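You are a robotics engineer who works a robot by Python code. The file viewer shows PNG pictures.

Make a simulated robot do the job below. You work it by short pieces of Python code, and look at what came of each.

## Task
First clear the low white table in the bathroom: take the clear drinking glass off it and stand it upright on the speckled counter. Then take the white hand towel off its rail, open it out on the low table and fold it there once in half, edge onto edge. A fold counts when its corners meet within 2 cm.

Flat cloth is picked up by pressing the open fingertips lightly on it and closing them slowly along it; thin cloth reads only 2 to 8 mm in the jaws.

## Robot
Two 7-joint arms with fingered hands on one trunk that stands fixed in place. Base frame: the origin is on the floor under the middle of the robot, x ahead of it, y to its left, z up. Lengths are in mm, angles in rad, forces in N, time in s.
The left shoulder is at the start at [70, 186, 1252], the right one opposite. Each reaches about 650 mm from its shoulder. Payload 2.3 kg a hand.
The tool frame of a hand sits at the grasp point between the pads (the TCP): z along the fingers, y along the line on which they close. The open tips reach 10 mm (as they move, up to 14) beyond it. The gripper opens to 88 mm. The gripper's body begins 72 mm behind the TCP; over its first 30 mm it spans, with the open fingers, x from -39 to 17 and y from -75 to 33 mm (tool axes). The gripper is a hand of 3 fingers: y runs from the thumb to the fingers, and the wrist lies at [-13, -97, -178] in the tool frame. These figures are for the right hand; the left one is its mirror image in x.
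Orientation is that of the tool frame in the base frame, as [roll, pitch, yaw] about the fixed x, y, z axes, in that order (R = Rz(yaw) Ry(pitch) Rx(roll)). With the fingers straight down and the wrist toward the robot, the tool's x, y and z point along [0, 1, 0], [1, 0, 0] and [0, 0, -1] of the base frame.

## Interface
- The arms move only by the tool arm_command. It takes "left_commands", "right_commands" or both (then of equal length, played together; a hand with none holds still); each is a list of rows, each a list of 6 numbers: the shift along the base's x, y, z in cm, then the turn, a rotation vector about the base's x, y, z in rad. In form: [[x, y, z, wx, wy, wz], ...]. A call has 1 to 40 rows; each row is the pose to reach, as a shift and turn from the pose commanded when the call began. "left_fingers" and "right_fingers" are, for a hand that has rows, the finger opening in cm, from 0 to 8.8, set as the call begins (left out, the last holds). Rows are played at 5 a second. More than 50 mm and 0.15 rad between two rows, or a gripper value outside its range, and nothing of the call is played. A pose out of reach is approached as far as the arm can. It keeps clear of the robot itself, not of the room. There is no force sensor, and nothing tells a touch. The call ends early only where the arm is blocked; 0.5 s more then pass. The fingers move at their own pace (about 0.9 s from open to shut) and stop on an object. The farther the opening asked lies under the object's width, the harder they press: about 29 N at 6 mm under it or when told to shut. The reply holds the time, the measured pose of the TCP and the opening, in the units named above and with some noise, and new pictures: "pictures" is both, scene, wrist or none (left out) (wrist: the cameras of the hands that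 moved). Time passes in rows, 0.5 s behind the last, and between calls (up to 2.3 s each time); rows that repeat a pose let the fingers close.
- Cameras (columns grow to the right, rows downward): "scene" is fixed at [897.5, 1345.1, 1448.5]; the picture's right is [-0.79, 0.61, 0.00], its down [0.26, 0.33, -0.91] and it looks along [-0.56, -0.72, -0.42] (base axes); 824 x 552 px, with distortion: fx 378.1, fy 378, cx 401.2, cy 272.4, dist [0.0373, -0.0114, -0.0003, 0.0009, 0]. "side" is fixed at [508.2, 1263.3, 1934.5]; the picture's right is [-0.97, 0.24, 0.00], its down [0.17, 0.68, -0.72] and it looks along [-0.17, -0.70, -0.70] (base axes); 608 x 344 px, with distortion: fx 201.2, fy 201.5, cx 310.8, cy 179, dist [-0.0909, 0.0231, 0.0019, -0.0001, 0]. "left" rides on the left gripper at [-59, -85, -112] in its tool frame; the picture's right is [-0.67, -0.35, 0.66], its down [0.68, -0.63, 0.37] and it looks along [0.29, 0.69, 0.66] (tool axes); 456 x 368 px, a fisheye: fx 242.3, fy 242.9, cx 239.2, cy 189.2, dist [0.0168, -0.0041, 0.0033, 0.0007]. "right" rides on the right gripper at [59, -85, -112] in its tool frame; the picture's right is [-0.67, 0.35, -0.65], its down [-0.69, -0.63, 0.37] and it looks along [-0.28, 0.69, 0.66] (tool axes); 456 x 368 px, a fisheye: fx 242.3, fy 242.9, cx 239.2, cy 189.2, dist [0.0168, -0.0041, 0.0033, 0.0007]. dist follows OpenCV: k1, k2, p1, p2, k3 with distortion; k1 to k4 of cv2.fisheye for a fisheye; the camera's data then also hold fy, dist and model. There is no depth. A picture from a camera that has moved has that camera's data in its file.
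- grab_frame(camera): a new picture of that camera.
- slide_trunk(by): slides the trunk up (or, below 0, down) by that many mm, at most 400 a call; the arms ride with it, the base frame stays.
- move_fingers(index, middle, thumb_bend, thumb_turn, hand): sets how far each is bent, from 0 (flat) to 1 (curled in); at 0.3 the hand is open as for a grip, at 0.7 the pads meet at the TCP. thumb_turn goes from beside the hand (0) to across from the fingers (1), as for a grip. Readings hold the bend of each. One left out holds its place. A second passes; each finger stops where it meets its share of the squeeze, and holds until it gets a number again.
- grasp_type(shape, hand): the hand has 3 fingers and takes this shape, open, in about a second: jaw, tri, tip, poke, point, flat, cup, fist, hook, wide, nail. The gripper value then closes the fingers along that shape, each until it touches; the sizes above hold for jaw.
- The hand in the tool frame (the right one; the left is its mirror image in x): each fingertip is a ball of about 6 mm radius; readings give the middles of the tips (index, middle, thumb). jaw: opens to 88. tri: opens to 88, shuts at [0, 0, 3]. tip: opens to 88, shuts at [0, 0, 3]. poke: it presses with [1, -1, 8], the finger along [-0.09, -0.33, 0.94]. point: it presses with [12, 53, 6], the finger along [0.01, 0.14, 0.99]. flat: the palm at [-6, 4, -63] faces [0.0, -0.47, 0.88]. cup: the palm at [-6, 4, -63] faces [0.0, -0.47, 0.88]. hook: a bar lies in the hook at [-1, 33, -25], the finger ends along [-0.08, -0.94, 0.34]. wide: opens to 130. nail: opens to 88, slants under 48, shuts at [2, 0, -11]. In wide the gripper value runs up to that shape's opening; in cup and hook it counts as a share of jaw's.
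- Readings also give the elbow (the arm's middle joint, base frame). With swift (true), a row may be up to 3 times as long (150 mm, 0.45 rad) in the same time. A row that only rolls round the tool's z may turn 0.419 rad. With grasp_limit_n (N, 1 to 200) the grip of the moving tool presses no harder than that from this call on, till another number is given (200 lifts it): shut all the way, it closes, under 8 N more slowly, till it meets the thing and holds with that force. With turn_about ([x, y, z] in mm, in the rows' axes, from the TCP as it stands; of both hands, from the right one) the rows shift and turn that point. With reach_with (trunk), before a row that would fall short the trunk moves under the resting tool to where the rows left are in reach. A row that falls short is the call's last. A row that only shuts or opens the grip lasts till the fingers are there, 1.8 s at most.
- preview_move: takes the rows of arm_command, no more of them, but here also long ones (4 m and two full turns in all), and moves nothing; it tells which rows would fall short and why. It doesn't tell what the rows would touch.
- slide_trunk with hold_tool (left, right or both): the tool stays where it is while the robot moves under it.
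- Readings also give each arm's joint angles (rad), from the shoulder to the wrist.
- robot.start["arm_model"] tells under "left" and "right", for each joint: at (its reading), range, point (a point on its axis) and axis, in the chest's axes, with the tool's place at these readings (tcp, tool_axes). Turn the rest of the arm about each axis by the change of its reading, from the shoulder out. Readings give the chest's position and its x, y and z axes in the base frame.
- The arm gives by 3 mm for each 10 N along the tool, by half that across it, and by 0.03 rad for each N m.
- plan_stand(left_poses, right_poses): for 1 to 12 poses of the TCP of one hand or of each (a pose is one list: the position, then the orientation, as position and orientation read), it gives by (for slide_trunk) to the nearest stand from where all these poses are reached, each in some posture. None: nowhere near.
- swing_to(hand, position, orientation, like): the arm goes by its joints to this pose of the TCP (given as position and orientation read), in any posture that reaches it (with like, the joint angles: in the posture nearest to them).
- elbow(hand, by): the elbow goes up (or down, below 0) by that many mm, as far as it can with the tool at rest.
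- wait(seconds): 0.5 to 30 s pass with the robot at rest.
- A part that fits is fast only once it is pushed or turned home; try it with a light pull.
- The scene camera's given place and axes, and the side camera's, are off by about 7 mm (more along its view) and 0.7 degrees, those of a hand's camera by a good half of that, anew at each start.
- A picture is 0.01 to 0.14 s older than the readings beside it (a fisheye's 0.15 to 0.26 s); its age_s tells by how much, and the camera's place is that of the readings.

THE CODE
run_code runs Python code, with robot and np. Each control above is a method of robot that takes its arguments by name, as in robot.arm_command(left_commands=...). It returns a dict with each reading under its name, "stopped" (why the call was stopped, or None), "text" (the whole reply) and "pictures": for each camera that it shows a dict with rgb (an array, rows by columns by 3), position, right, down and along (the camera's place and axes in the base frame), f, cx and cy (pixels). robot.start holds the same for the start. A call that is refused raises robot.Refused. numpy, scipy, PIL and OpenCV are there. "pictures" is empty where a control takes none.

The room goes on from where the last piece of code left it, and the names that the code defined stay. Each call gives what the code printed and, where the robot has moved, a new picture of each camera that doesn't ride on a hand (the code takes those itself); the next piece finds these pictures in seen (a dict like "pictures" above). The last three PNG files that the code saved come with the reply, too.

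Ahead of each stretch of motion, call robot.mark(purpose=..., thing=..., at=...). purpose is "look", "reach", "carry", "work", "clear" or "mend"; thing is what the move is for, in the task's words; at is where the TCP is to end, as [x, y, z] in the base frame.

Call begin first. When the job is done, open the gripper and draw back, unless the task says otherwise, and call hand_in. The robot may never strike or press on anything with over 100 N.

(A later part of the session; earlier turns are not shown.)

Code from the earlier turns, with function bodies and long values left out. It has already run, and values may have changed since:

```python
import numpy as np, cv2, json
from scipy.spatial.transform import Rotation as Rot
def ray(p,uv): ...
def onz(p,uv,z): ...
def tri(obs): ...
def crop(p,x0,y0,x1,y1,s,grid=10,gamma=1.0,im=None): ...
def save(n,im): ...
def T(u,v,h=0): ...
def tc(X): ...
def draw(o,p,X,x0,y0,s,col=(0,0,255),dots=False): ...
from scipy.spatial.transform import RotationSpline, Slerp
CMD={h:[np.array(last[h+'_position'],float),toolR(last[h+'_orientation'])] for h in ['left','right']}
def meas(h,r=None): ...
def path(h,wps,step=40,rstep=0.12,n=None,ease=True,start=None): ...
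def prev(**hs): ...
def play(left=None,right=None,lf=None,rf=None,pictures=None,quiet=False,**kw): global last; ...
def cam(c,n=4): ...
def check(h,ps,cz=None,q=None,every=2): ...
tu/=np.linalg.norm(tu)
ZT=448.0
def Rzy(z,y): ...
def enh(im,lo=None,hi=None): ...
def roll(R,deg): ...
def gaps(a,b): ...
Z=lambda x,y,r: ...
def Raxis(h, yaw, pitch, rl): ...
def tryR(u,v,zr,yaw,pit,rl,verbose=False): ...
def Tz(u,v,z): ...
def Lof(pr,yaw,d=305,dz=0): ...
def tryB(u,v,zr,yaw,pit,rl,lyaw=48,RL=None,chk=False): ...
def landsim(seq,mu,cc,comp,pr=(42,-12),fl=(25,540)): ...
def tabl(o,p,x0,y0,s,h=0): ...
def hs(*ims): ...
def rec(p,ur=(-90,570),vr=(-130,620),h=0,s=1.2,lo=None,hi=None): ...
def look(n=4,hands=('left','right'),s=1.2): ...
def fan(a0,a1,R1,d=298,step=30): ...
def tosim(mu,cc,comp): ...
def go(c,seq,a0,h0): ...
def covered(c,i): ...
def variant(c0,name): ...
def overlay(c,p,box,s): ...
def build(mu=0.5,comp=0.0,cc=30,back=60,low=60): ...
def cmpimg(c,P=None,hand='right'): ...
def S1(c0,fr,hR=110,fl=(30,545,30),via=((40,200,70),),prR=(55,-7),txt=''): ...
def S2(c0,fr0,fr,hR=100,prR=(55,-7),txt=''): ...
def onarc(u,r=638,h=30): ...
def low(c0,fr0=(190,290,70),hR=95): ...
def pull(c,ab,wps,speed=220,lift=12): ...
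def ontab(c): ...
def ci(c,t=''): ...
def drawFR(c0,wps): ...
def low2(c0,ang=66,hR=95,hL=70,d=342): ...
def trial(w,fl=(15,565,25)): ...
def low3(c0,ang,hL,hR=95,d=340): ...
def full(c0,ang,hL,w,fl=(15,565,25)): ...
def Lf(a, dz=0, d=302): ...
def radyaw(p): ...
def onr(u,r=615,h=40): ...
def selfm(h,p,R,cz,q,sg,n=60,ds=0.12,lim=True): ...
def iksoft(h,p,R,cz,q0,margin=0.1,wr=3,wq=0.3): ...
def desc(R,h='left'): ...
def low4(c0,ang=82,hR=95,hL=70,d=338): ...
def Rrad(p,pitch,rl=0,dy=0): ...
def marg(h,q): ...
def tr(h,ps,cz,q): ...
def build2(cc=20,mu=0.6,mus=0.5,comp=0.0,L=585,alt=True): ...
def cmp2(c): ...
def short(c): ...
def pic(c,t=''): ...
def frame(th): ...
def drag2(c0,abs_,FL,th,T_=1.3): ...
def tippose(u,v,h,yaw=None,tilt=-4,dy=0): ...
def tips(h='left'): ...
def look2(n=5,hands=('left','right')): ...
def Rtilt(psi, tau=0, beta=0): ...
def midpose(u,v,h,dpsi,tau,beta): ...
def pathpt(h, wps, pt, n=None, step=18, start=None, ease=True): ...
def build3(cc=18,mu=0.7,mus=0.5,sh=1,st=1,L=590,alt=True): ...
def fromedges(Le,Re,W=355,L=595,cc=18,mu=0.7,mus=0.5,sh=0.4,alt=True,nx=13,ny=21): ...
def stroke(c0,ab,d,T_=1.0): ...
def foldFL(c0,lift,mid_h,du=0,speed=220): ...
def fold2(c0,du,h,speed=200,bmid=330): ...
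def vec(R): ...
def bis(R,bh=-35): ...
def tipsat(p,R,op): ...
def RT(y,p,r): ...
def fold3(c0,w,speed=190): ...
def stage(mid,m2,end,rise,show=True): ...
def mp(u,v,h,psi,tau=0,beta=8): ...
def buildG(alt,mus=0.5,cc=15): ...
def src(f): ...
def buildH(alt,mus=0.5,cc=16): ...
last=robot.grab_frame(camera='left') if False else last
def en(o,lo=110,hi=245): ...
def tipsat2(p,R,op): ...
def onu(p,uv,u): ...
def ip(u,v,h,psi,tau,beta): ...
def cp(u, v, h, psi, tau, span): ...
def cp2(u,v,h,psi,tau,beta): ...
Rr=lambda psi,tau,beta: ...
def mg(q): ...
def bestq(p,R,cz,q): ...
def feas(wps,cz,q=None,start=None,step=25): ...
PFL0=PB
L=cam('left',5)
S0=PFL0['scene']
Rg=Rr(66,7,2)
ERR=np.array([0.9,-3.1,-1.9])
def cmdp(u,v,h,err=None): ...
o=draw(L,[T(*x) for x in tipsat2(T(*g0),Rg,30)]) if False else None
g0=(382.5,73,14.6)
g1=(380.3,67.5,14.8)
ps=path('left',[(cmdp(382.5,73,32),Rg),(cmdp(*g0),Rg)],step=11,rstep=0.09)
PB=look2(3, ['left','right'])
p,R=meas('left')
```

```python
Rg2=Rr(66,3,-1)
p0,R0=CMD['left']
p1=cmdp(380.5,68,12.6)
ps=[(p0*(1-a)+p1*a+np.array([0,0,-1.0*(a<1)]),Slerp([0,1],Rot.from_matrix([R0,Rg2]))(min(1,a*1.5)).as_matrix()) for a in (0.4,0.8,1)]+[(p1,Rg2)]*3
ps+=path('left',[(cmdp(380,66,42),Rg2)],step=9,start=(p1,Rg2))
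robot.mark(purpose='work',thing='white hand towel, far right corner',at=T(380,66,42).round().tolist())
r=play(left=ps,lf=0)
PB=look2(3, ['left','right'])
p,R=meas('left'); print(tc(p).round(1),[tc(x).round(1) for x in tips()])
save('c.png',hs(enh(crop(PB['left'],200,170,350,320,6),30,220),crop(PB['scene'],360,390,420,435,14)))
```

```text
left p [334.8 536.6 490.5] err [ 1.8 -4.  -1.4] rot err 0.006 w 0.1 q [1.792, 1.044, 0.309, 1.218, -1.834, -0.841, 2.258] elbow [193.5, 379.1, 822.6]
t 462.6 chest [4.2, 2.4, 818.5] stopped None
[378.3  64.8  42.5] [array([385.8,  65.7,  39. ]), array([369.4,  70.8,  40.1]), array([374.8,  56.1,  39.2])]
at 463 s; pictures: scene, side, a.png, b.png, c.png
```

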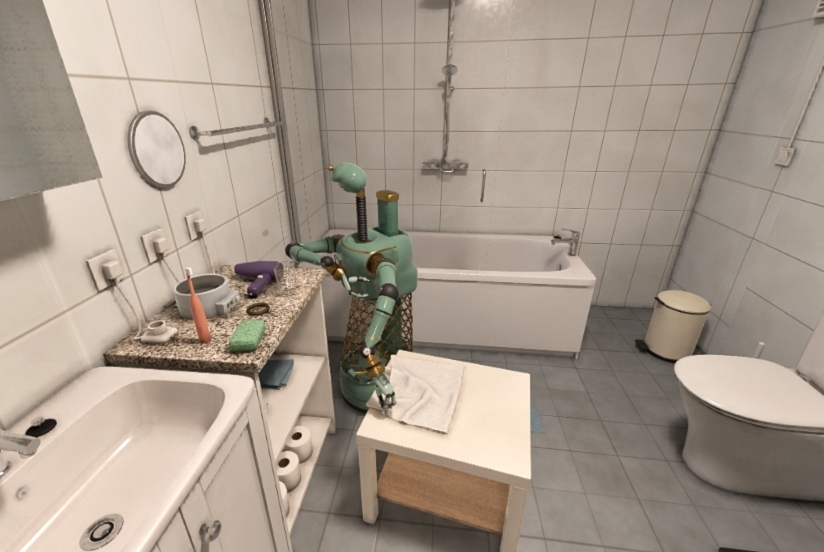

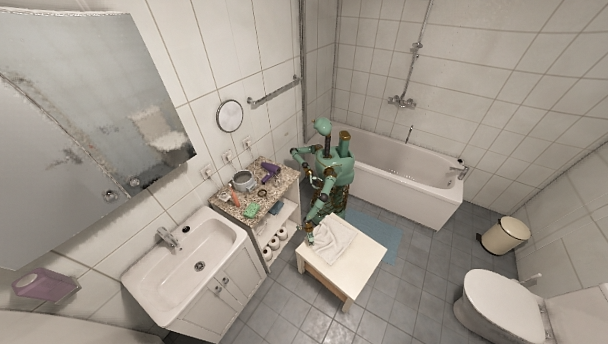

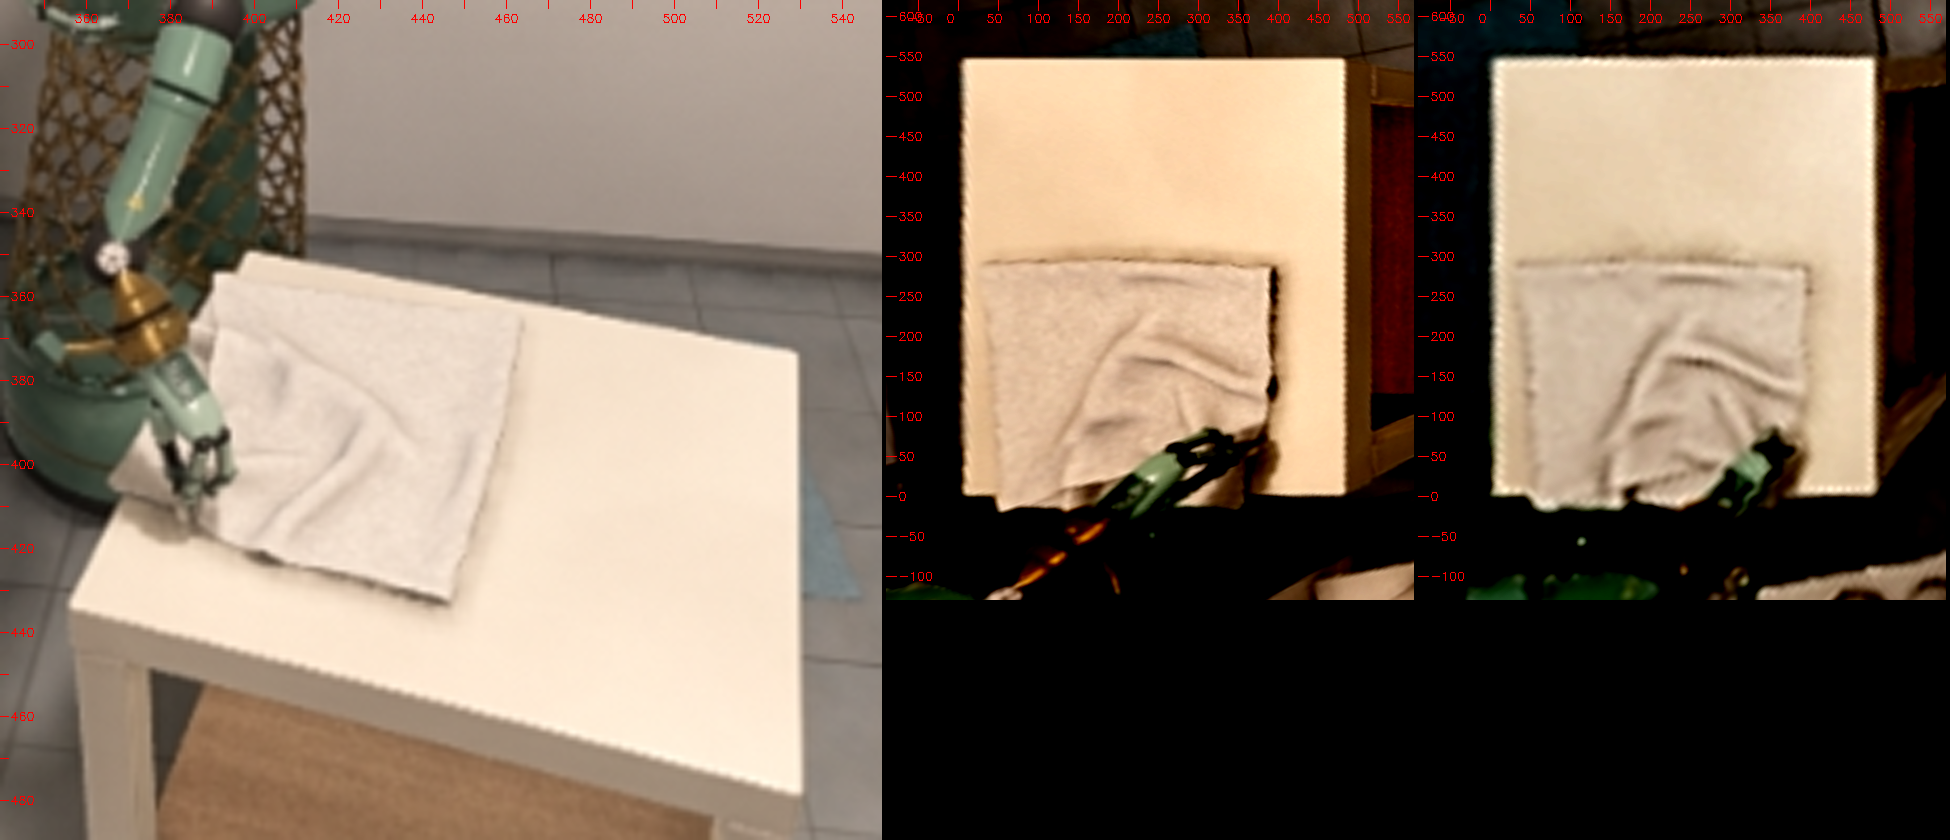

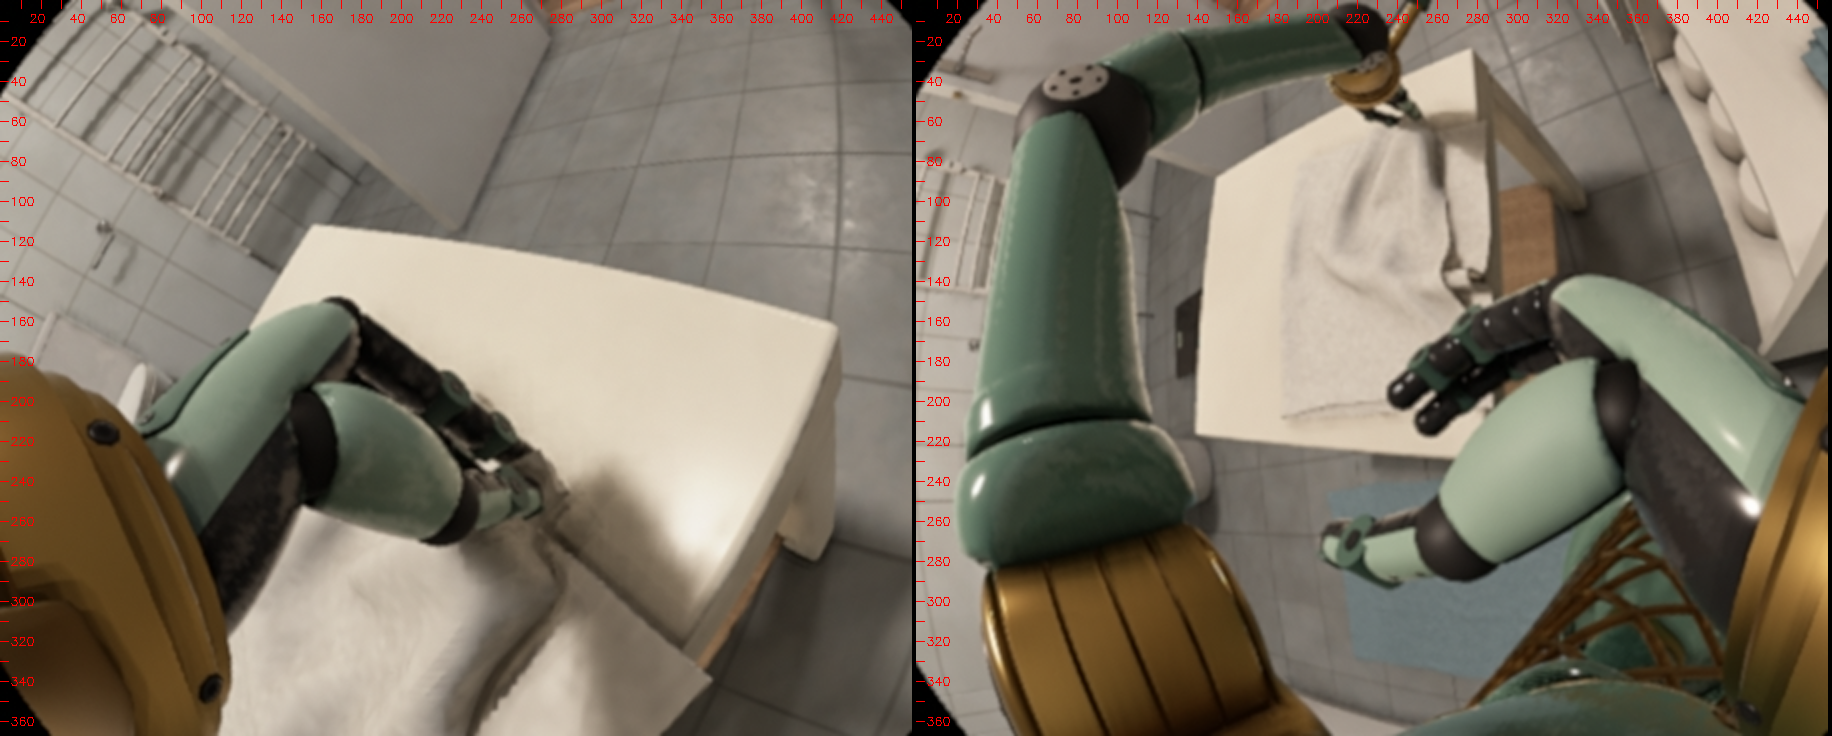

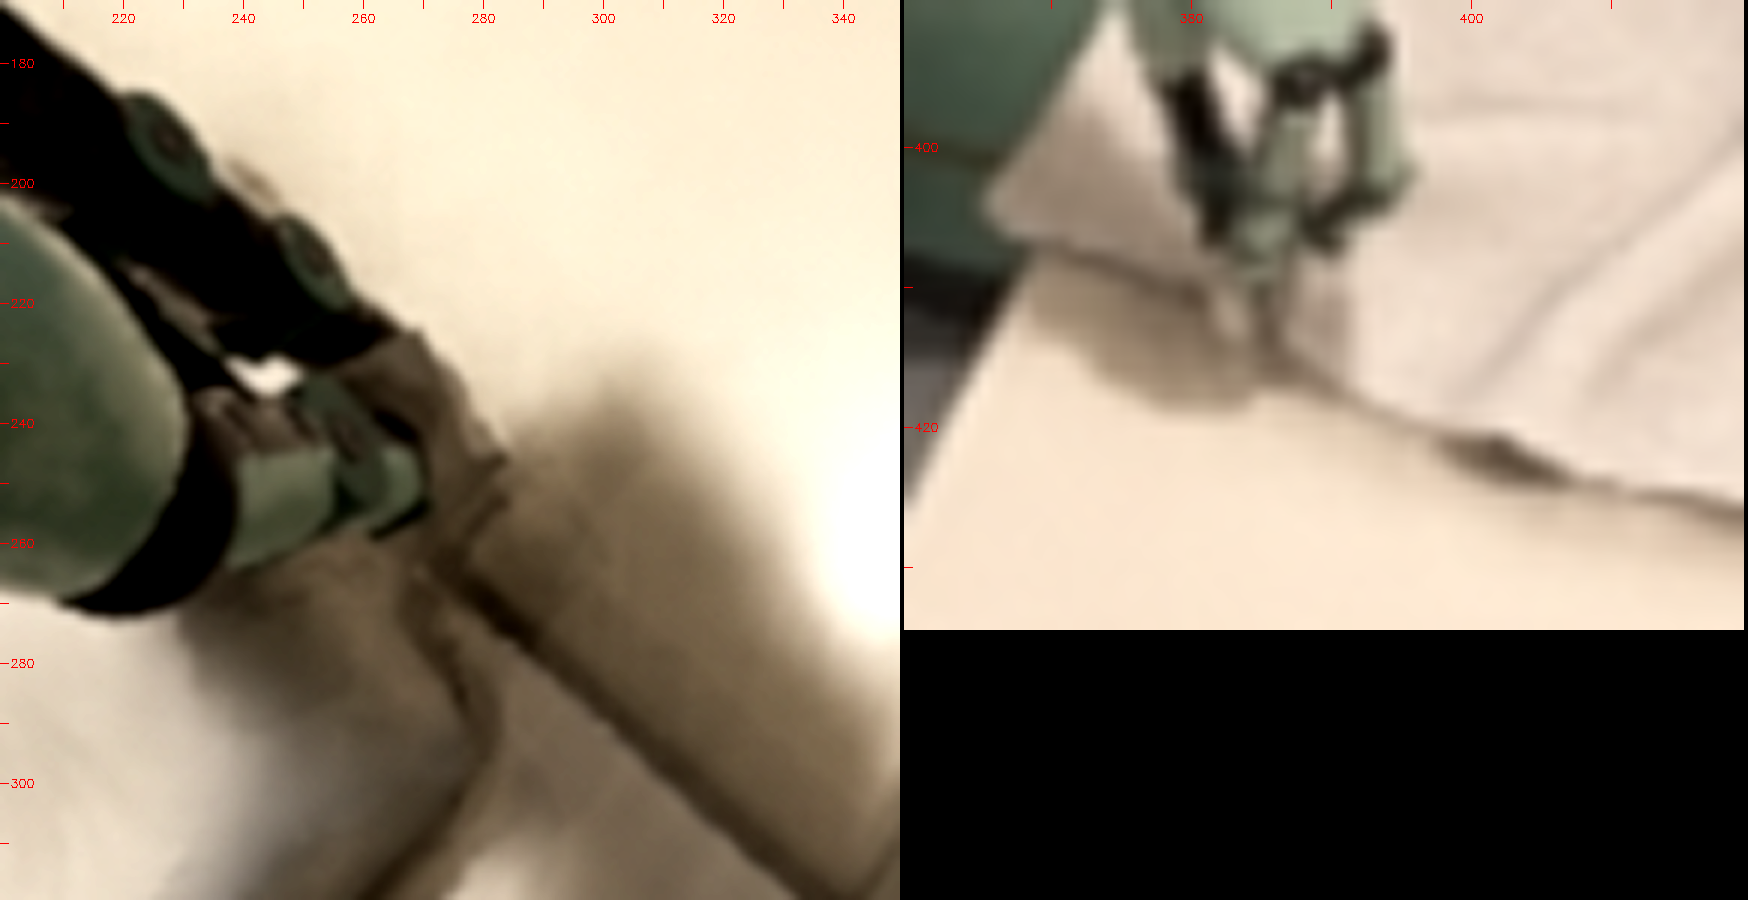

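```python
L=cam('left',10); S=cam('scene',10); Rr_=cam('right',8)
save('c.png',hs(enh(crop(L,225,205,325,368,5.5),25,190),enh(crop(S,362,398,412,430,18),60,250),enh(crop(Rr_,225,40,295,150,7),40,240)))
save('a.png',enh(crop(L,245,215,305,300,11),25,150))
for nm,uv,h in [('NR',(356,339.5),4),('tbl corner',(419,163),0),('tbl edge',(341,326),0),('low edge',(275,268),4),('e1',(283.5,246),25),('e1',(283.5,246),15),('e2',(283.5,253),15),('e2',(283.5,253),5),('b',(283,291),10),('b',(283,291),20)]:
    print(nm,h,tc(onz(L,uv,ZT+h)).round(1))
```

```text
NR 4 [356.9 -13.9   4. ]
tbl corner 0 [477.6   2.1   0. ]
tbl edge 0 [357.7  -0.1   0. ]
low edge 4 [364.6  64.4   4. ]
e1 25 [383.4  54.8  25. ]
e1 15 [382.7  61.1  15. ]
e2 15 [378.6  58.2  15. ]
e2 5 [377.6  64.3   5. ]
b 10 [355.9  45.3  10. ]
b 20 [358.4  40.3  20. ]
at 463 s; pictures: c.png, a.png
```

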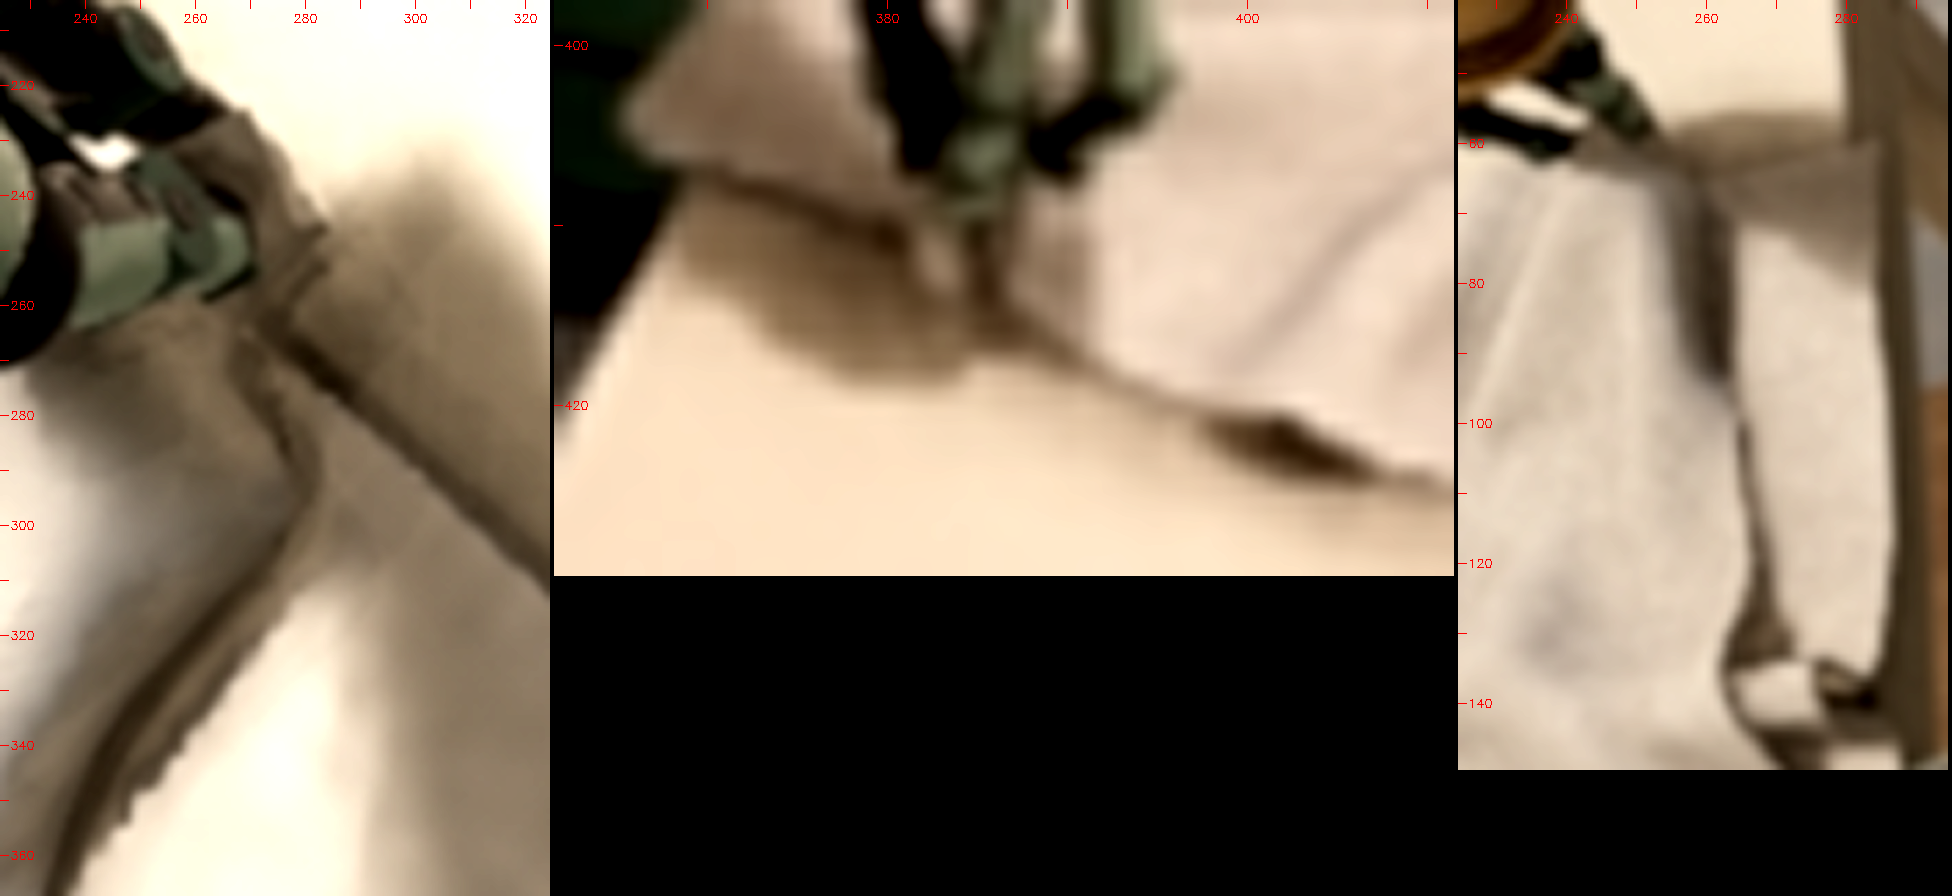

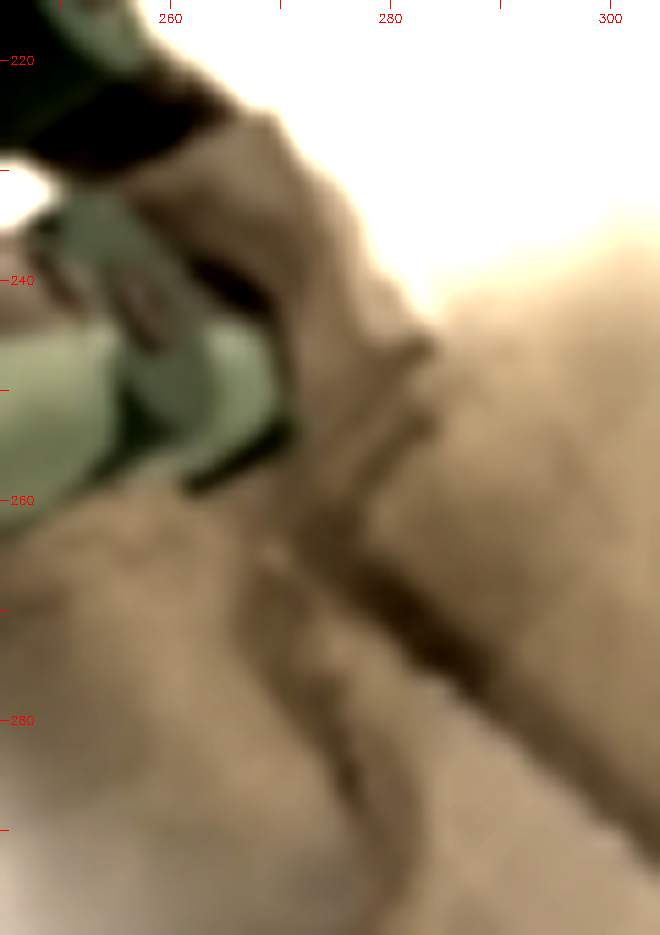

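```python
Rg3=Rr(60,3,6)
ps=path('left',[(cmdp(377,62,82),Rg3)],step=12,rstep=0.05)
r=prev(left=ps)
r=play(left=ps)
PB=look2(6, ['left','right'])
p,R=meas('left'); print(tc(p).round(1),[tc(x).round(1) for x in tips()])
L=PB['left'];S=PB['scene']
save('c.png',hs(enh(crop(L,225,205,325,368,5.5),25,190),enh(crop(S,362,388,422,430,15),60,250),enh(crop(PB['right'],215,40,295,150,6),40,240)))
```

```text
every row is in reach
left fingertips at the last pose, as now bent (base frame): [[341.0, 537.0, 525.0], [324.0, 534.0, 527.0], [336.0, 524.0, 527.0]]
left p [335.3 533.6 530. ] err [ 2.5 -2.  -1.9] rot err 0.009 w 0.1 q [2.138, 1.215, 0.239, 1.328, -1.817, -0.899, 1.943] elbow [155.6, 398.5, 842.6]
t 464.3 chest [4.1, 2.6, 818.5] stopped None
[377.  62.  82.] [array([384.3,  61.7,  78.1]), array([368.7,  68.7,  79.5]), array([373.6,  53.9,  79.8])]
at 465 s; pictures: scene, side, a.png, b.png, c.png
```

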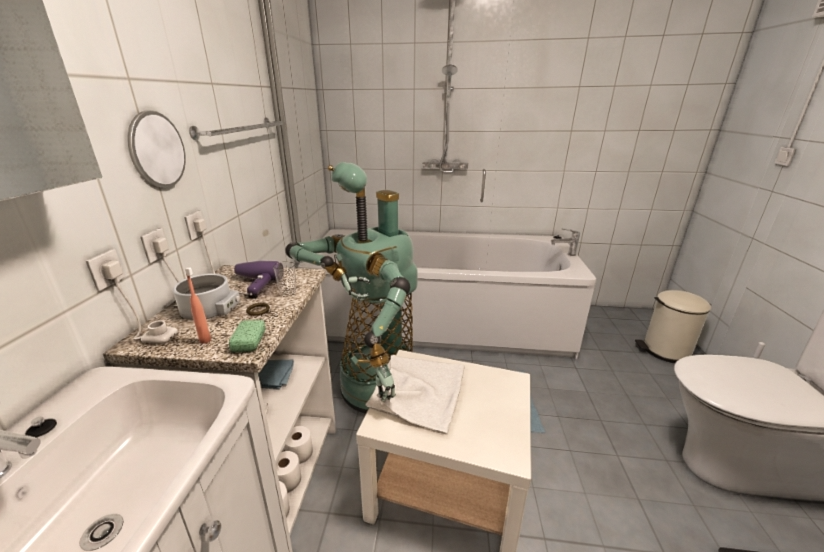

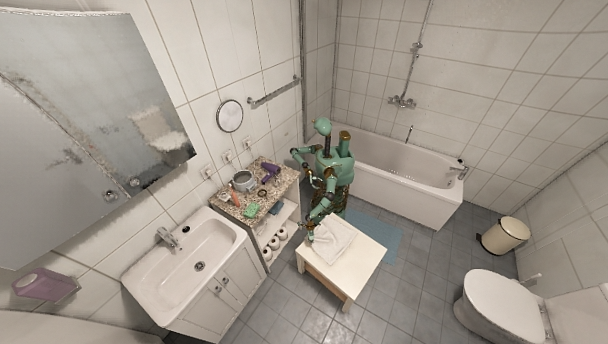

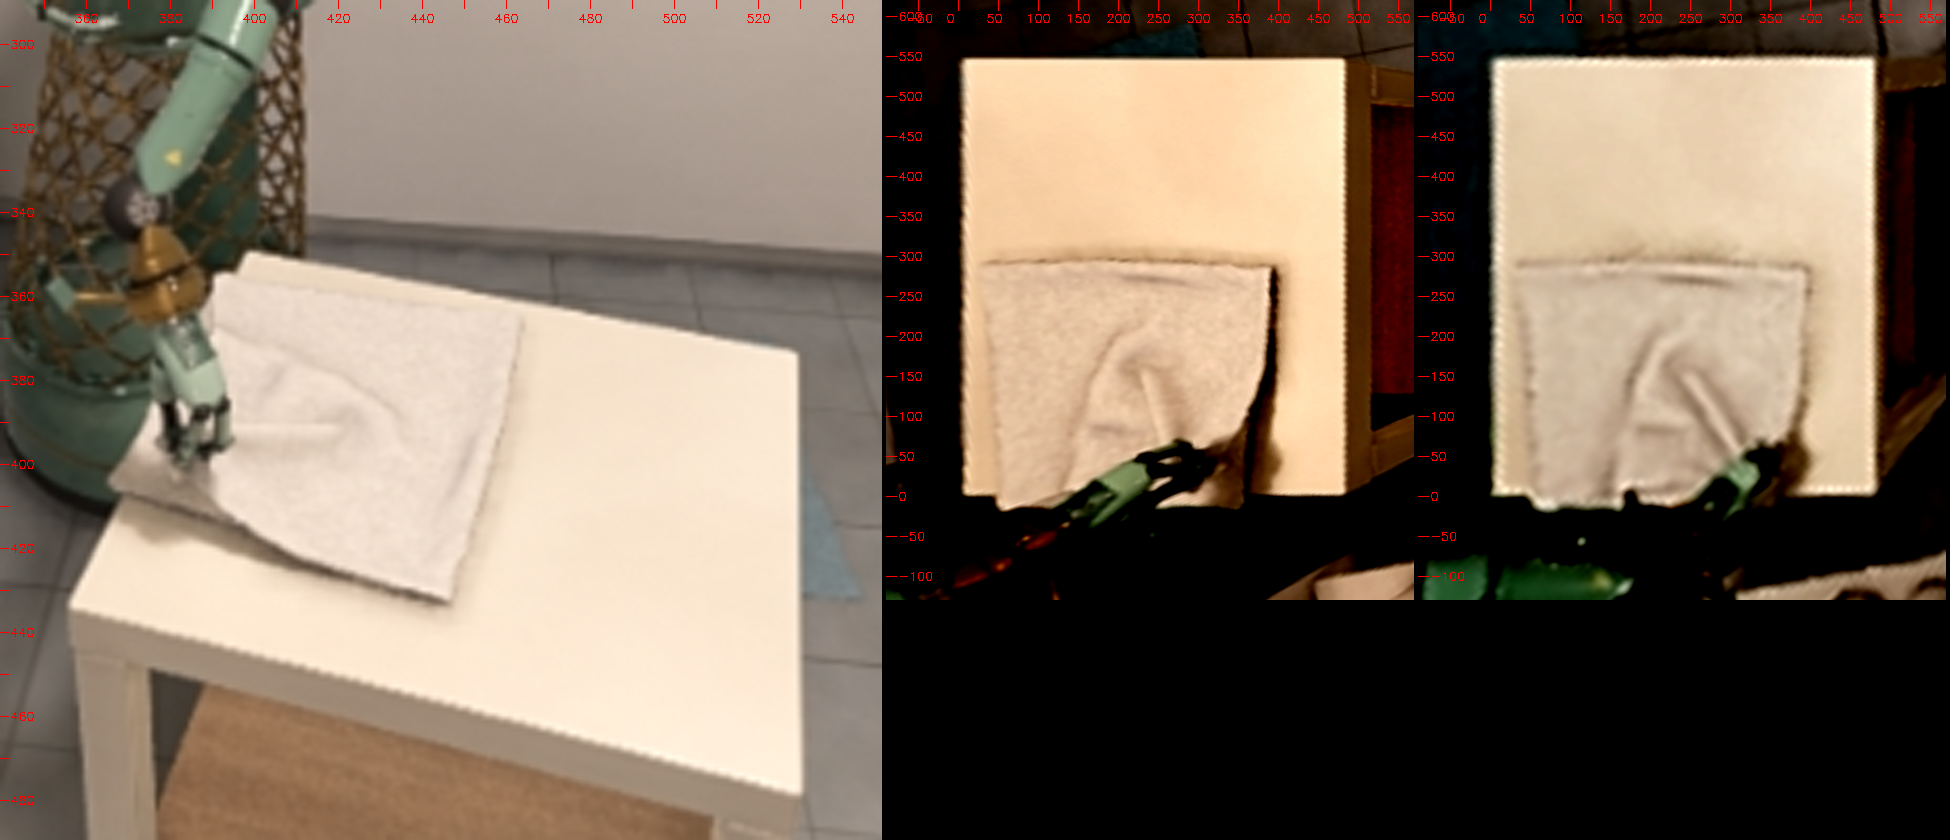

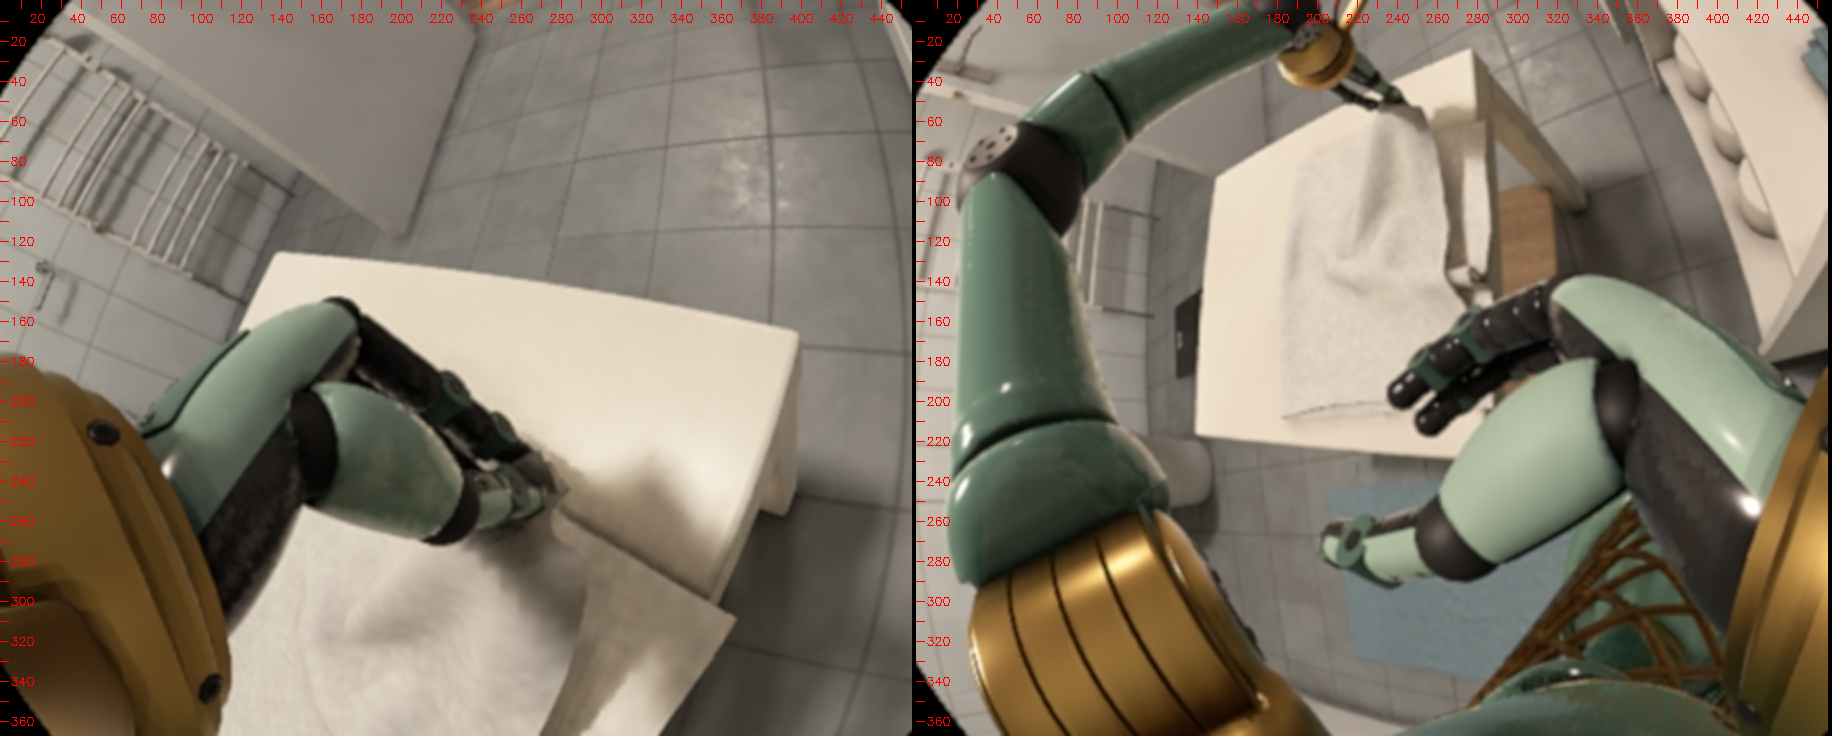

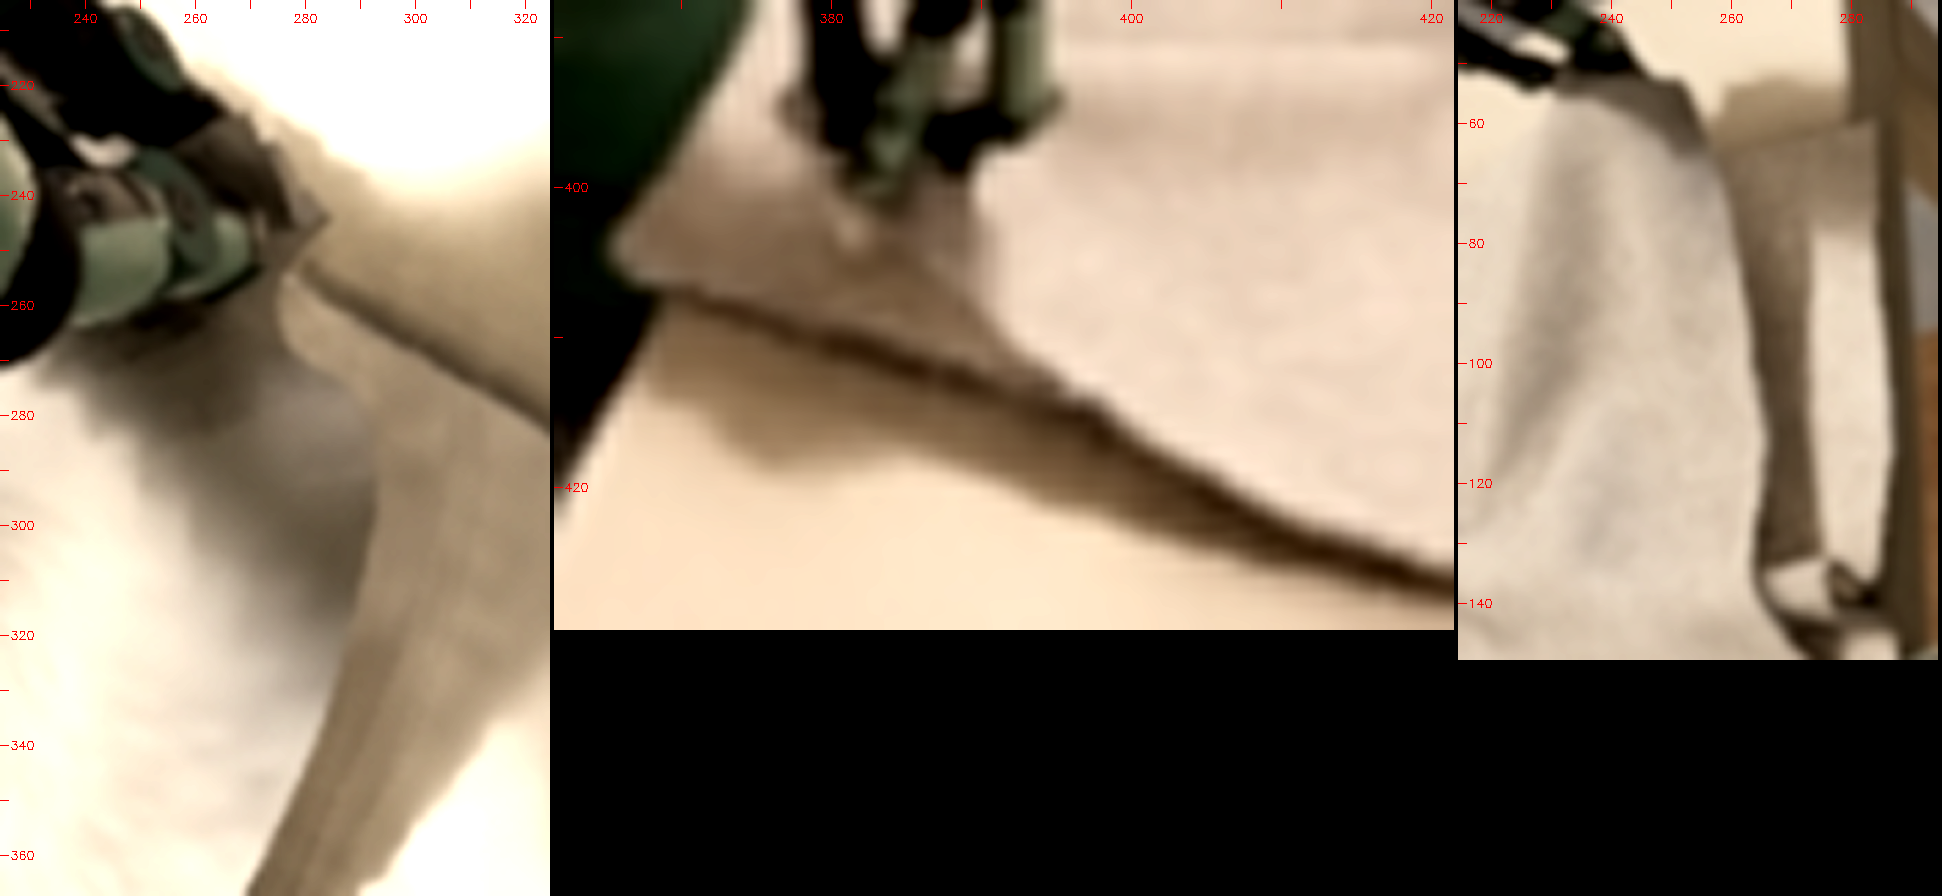

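```python
Rc=PB['right']
for obs in [[(L,(284,244)),(S,(381.5,403.7))],[(L,(284,244)),(Rc,(251.5,53.5))],[(S,(381.5,403.7)),(Rc,(251.5,53.5))]]:
    X,e=tri(obs);print(tc(X).round(1),e)
def onu(p,uv,u):
    d=ray(p,uv); o=p['position']; t=(u-tc(o)[0])/(d@tu); return tc(o+t*d)
E=[(384,401),(385,404),(391,410),(398,414.6),(410,421.8),(425,425.8),(436,428.6),(446,431.3)]
for uu in ([388,389,390,392,393,394,395,395],):
    P=np.array([onu(S,e,u) for e,u in zip(E,uu)]); print(P.round(0).tolist(),np.linalg.norm(np.diff(P,axis=0),axis=1).sum())
for nm,uv,h in [('NR',(368.3,309.5),4),('tbl corner',(399.5,166),0),('tbl edge',(355,300),0),('low edge',(280,255),4),('low near',(329,367),4)]:
    print(nm,h,tc(onz(L,uv,ZT+h)).round(1))
for a,b in [((293,282),(256,65)),((292,300),(259,73)),((282,340),(263.5,95)),((270,367),(266,112))]:
    X,e=tri([(L,a),(Rc,b)]);print('near edge',tc(X).round(1),e)
save('c.png',hs(enh(crop(S,385,400,465,445,16),90,250)))
save('a.png',hs(enh(rec(PB['side'],ur=(0,460),vr=(-50,330),h=8,s=2),130,240),enh(rec(S,ur=(0,460),vr=(-50,330),h=8,s=2),130,250)))
```

```text
[379.1  56.7  52. ] [array([ 0.6, -0.2]), array([ 0.1, -0.1])]
[379.7  55.4  40.9] [array([8.5, 1.8]), array([-2.9,  0.7])]
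[374.3  49.8  43.6] [array([-1.2,  0.4]), array([-1.6,  1.2])]
[[388.0, 69.0, 75.0], [389.0, 73.0, 64.0], [390.0, 94.0, 44.0], [392.0, 120.0, 33.0], [393.0, 162.0, 14.0], [394.0, 214.0, 13.0], [395.0, 252.0, 14.0], [395.0, 285.0, 12.0]] 238.1179530244862
NR 4 [355.4 -13.8   4. ]
tbl corner 0 [477.5   2.6   0. ]
tbl edge 0 [357.4   0.2   0. ]
low edge 4 [365.5  80.4   4. ]
low near 4 [296.9  -8.4   4. ]
near edge [353.3  46.8  27. ] [array([1.6, 0.2]), array([-0.6,  0.2])]
near edge [337.   45.5  16.2] [array([0.7, 0.1]), array([-0.2,  0.1])]
near edge [290.8  45.9  -5.6] [array([-1.9, -0.3]), array([ 0.8, -0.3])]
near edge [252.6  45.9 -15.6] [array([-2.2, -0.4]), array([ 1. , -0.3])]
at 465 s; pictures: c.png, a.png
```

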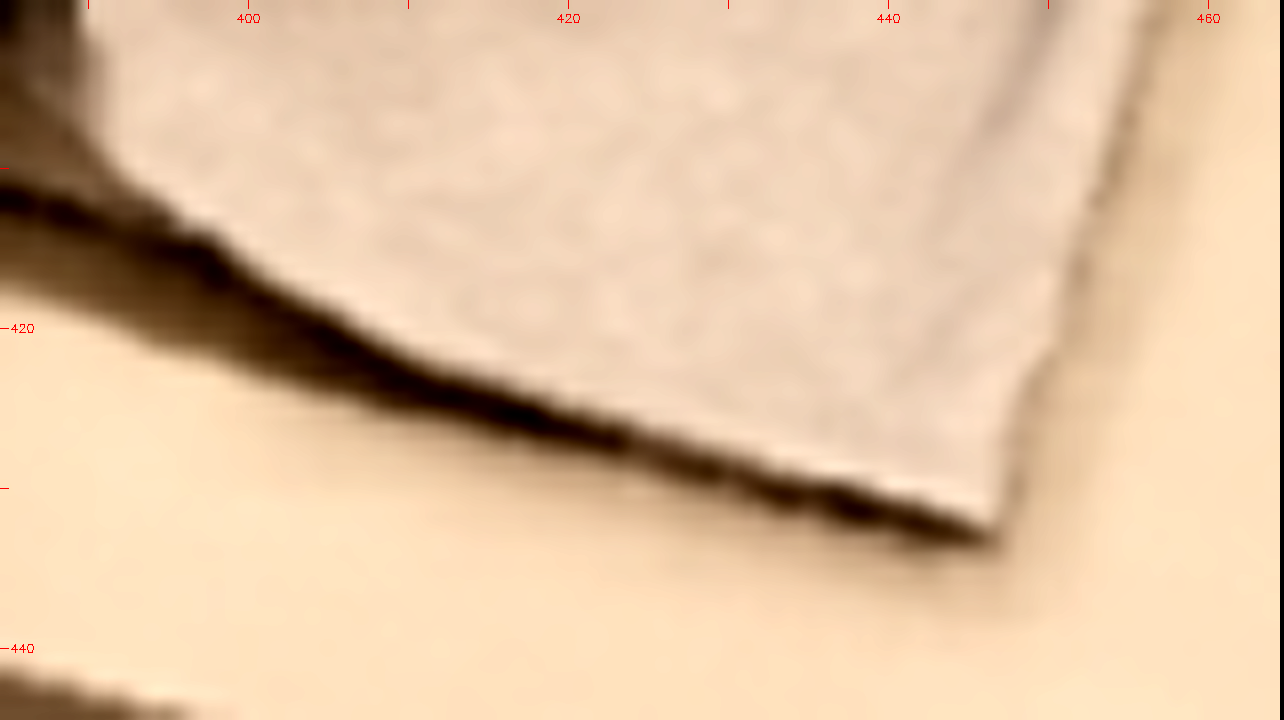

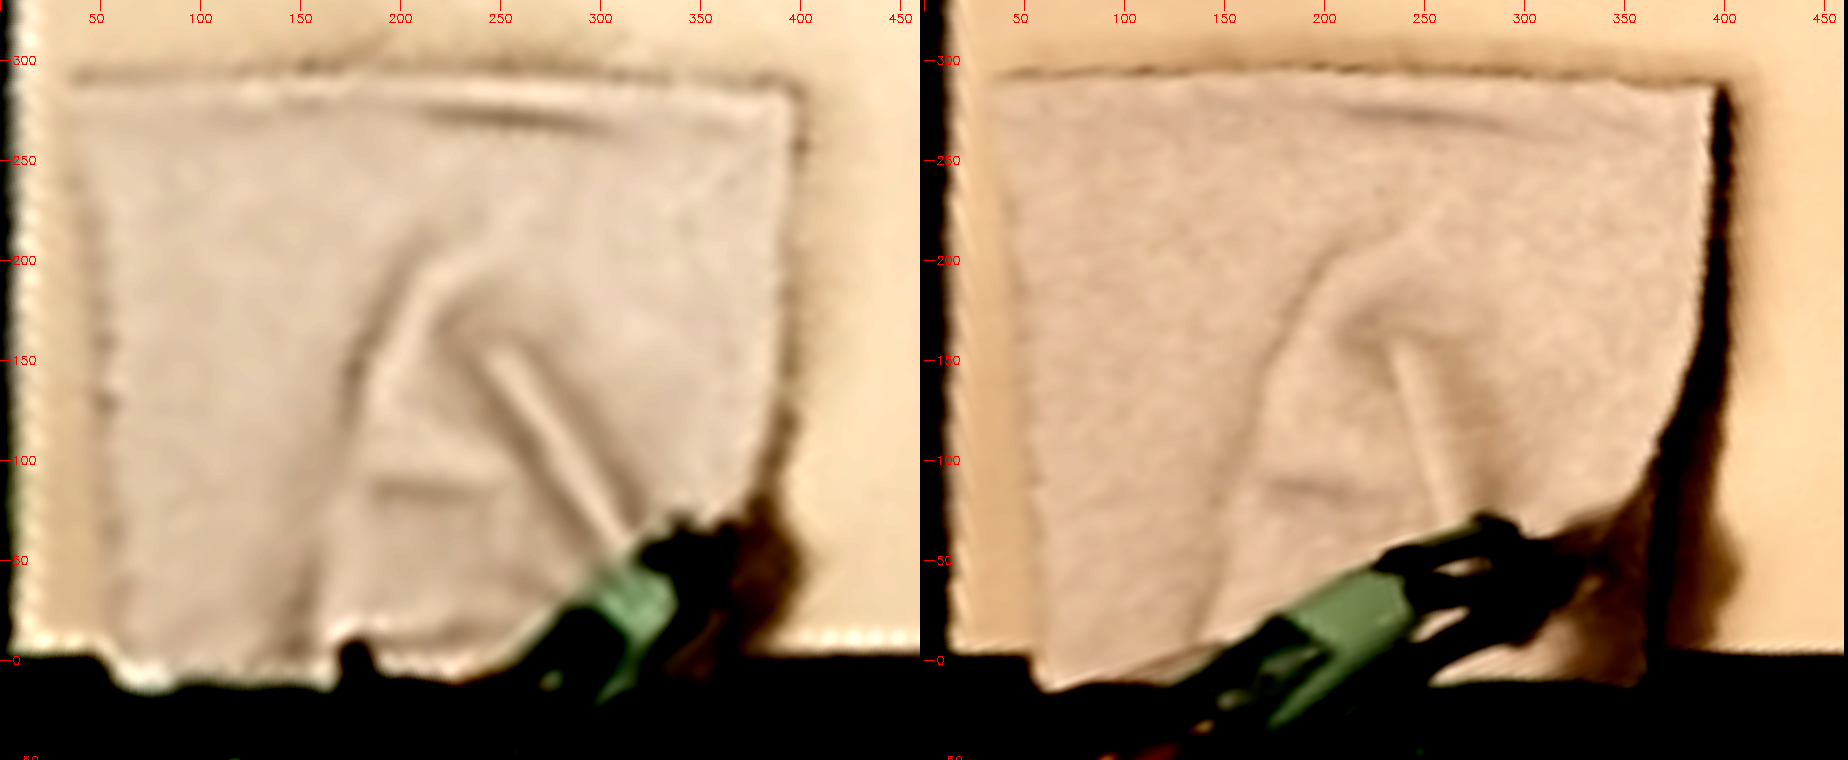

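```python
Rp=Rr(57,7,3)
ps=path('left',[(cmdp(348,55,58),Rr(58,6,6)),(cmdp(344,56,40),Rr(57,7,5)),(cmdp(350,67,14.6),Rp)],step=12,rstep=0.05)
r=prev(left=ps)
robot.mark(purpose='mend',thing='white hand towel, smoothing the gathered lower layer',at=T(350,67,15).round().tolist())
r=play(left=ps)
PB=look2(3, ['left','right'])
p,R=meas('left'); print(tc(CMD['left'][0]).round(1),tc(p).round(1),[tc(x).round(1) for x in tips()],last['left_fingertips'])
L=PB['left'];S=PB['scene']
save('c.png',hs(enh(crop(L,215,205,365,368,5.5),25,210),enh(crop(S,362,388,422,430,15),60,250)))
```

```text
every row is in reach
left fingertips at the last pose, as now bent (base frame): [[316.0, 526.0, 459.0], [299.0, 524.0, 459.0], [312.0, 513.0, 460.0]]
left p [308.9 519.5 465. ] err [ 1.1 -4.8  0.5] rot err 0.006 w 0.1 q [1.815, 1.227, 0.29, 1.415, -2.197, -0.696, 2.416] elbow [157.0, 399.2, 819.9]
t 466.8 chest [2.5, 0.5, 820.2] stopped None
[349.1  70.1  16.5] [347.3  65.5  17. ] [array([354.9,  64.9,  13.7]), array([339. ,  73.3,  14.7]), array([343.7,  57.5,  14.5])] [[-6.3, 3.8, 3.9], [11.4, 2.2, 0.7], [-1.0, -8.5, 3.1]]
at 467 s; pictures: scene, side, a.png, b.png, c.png
```

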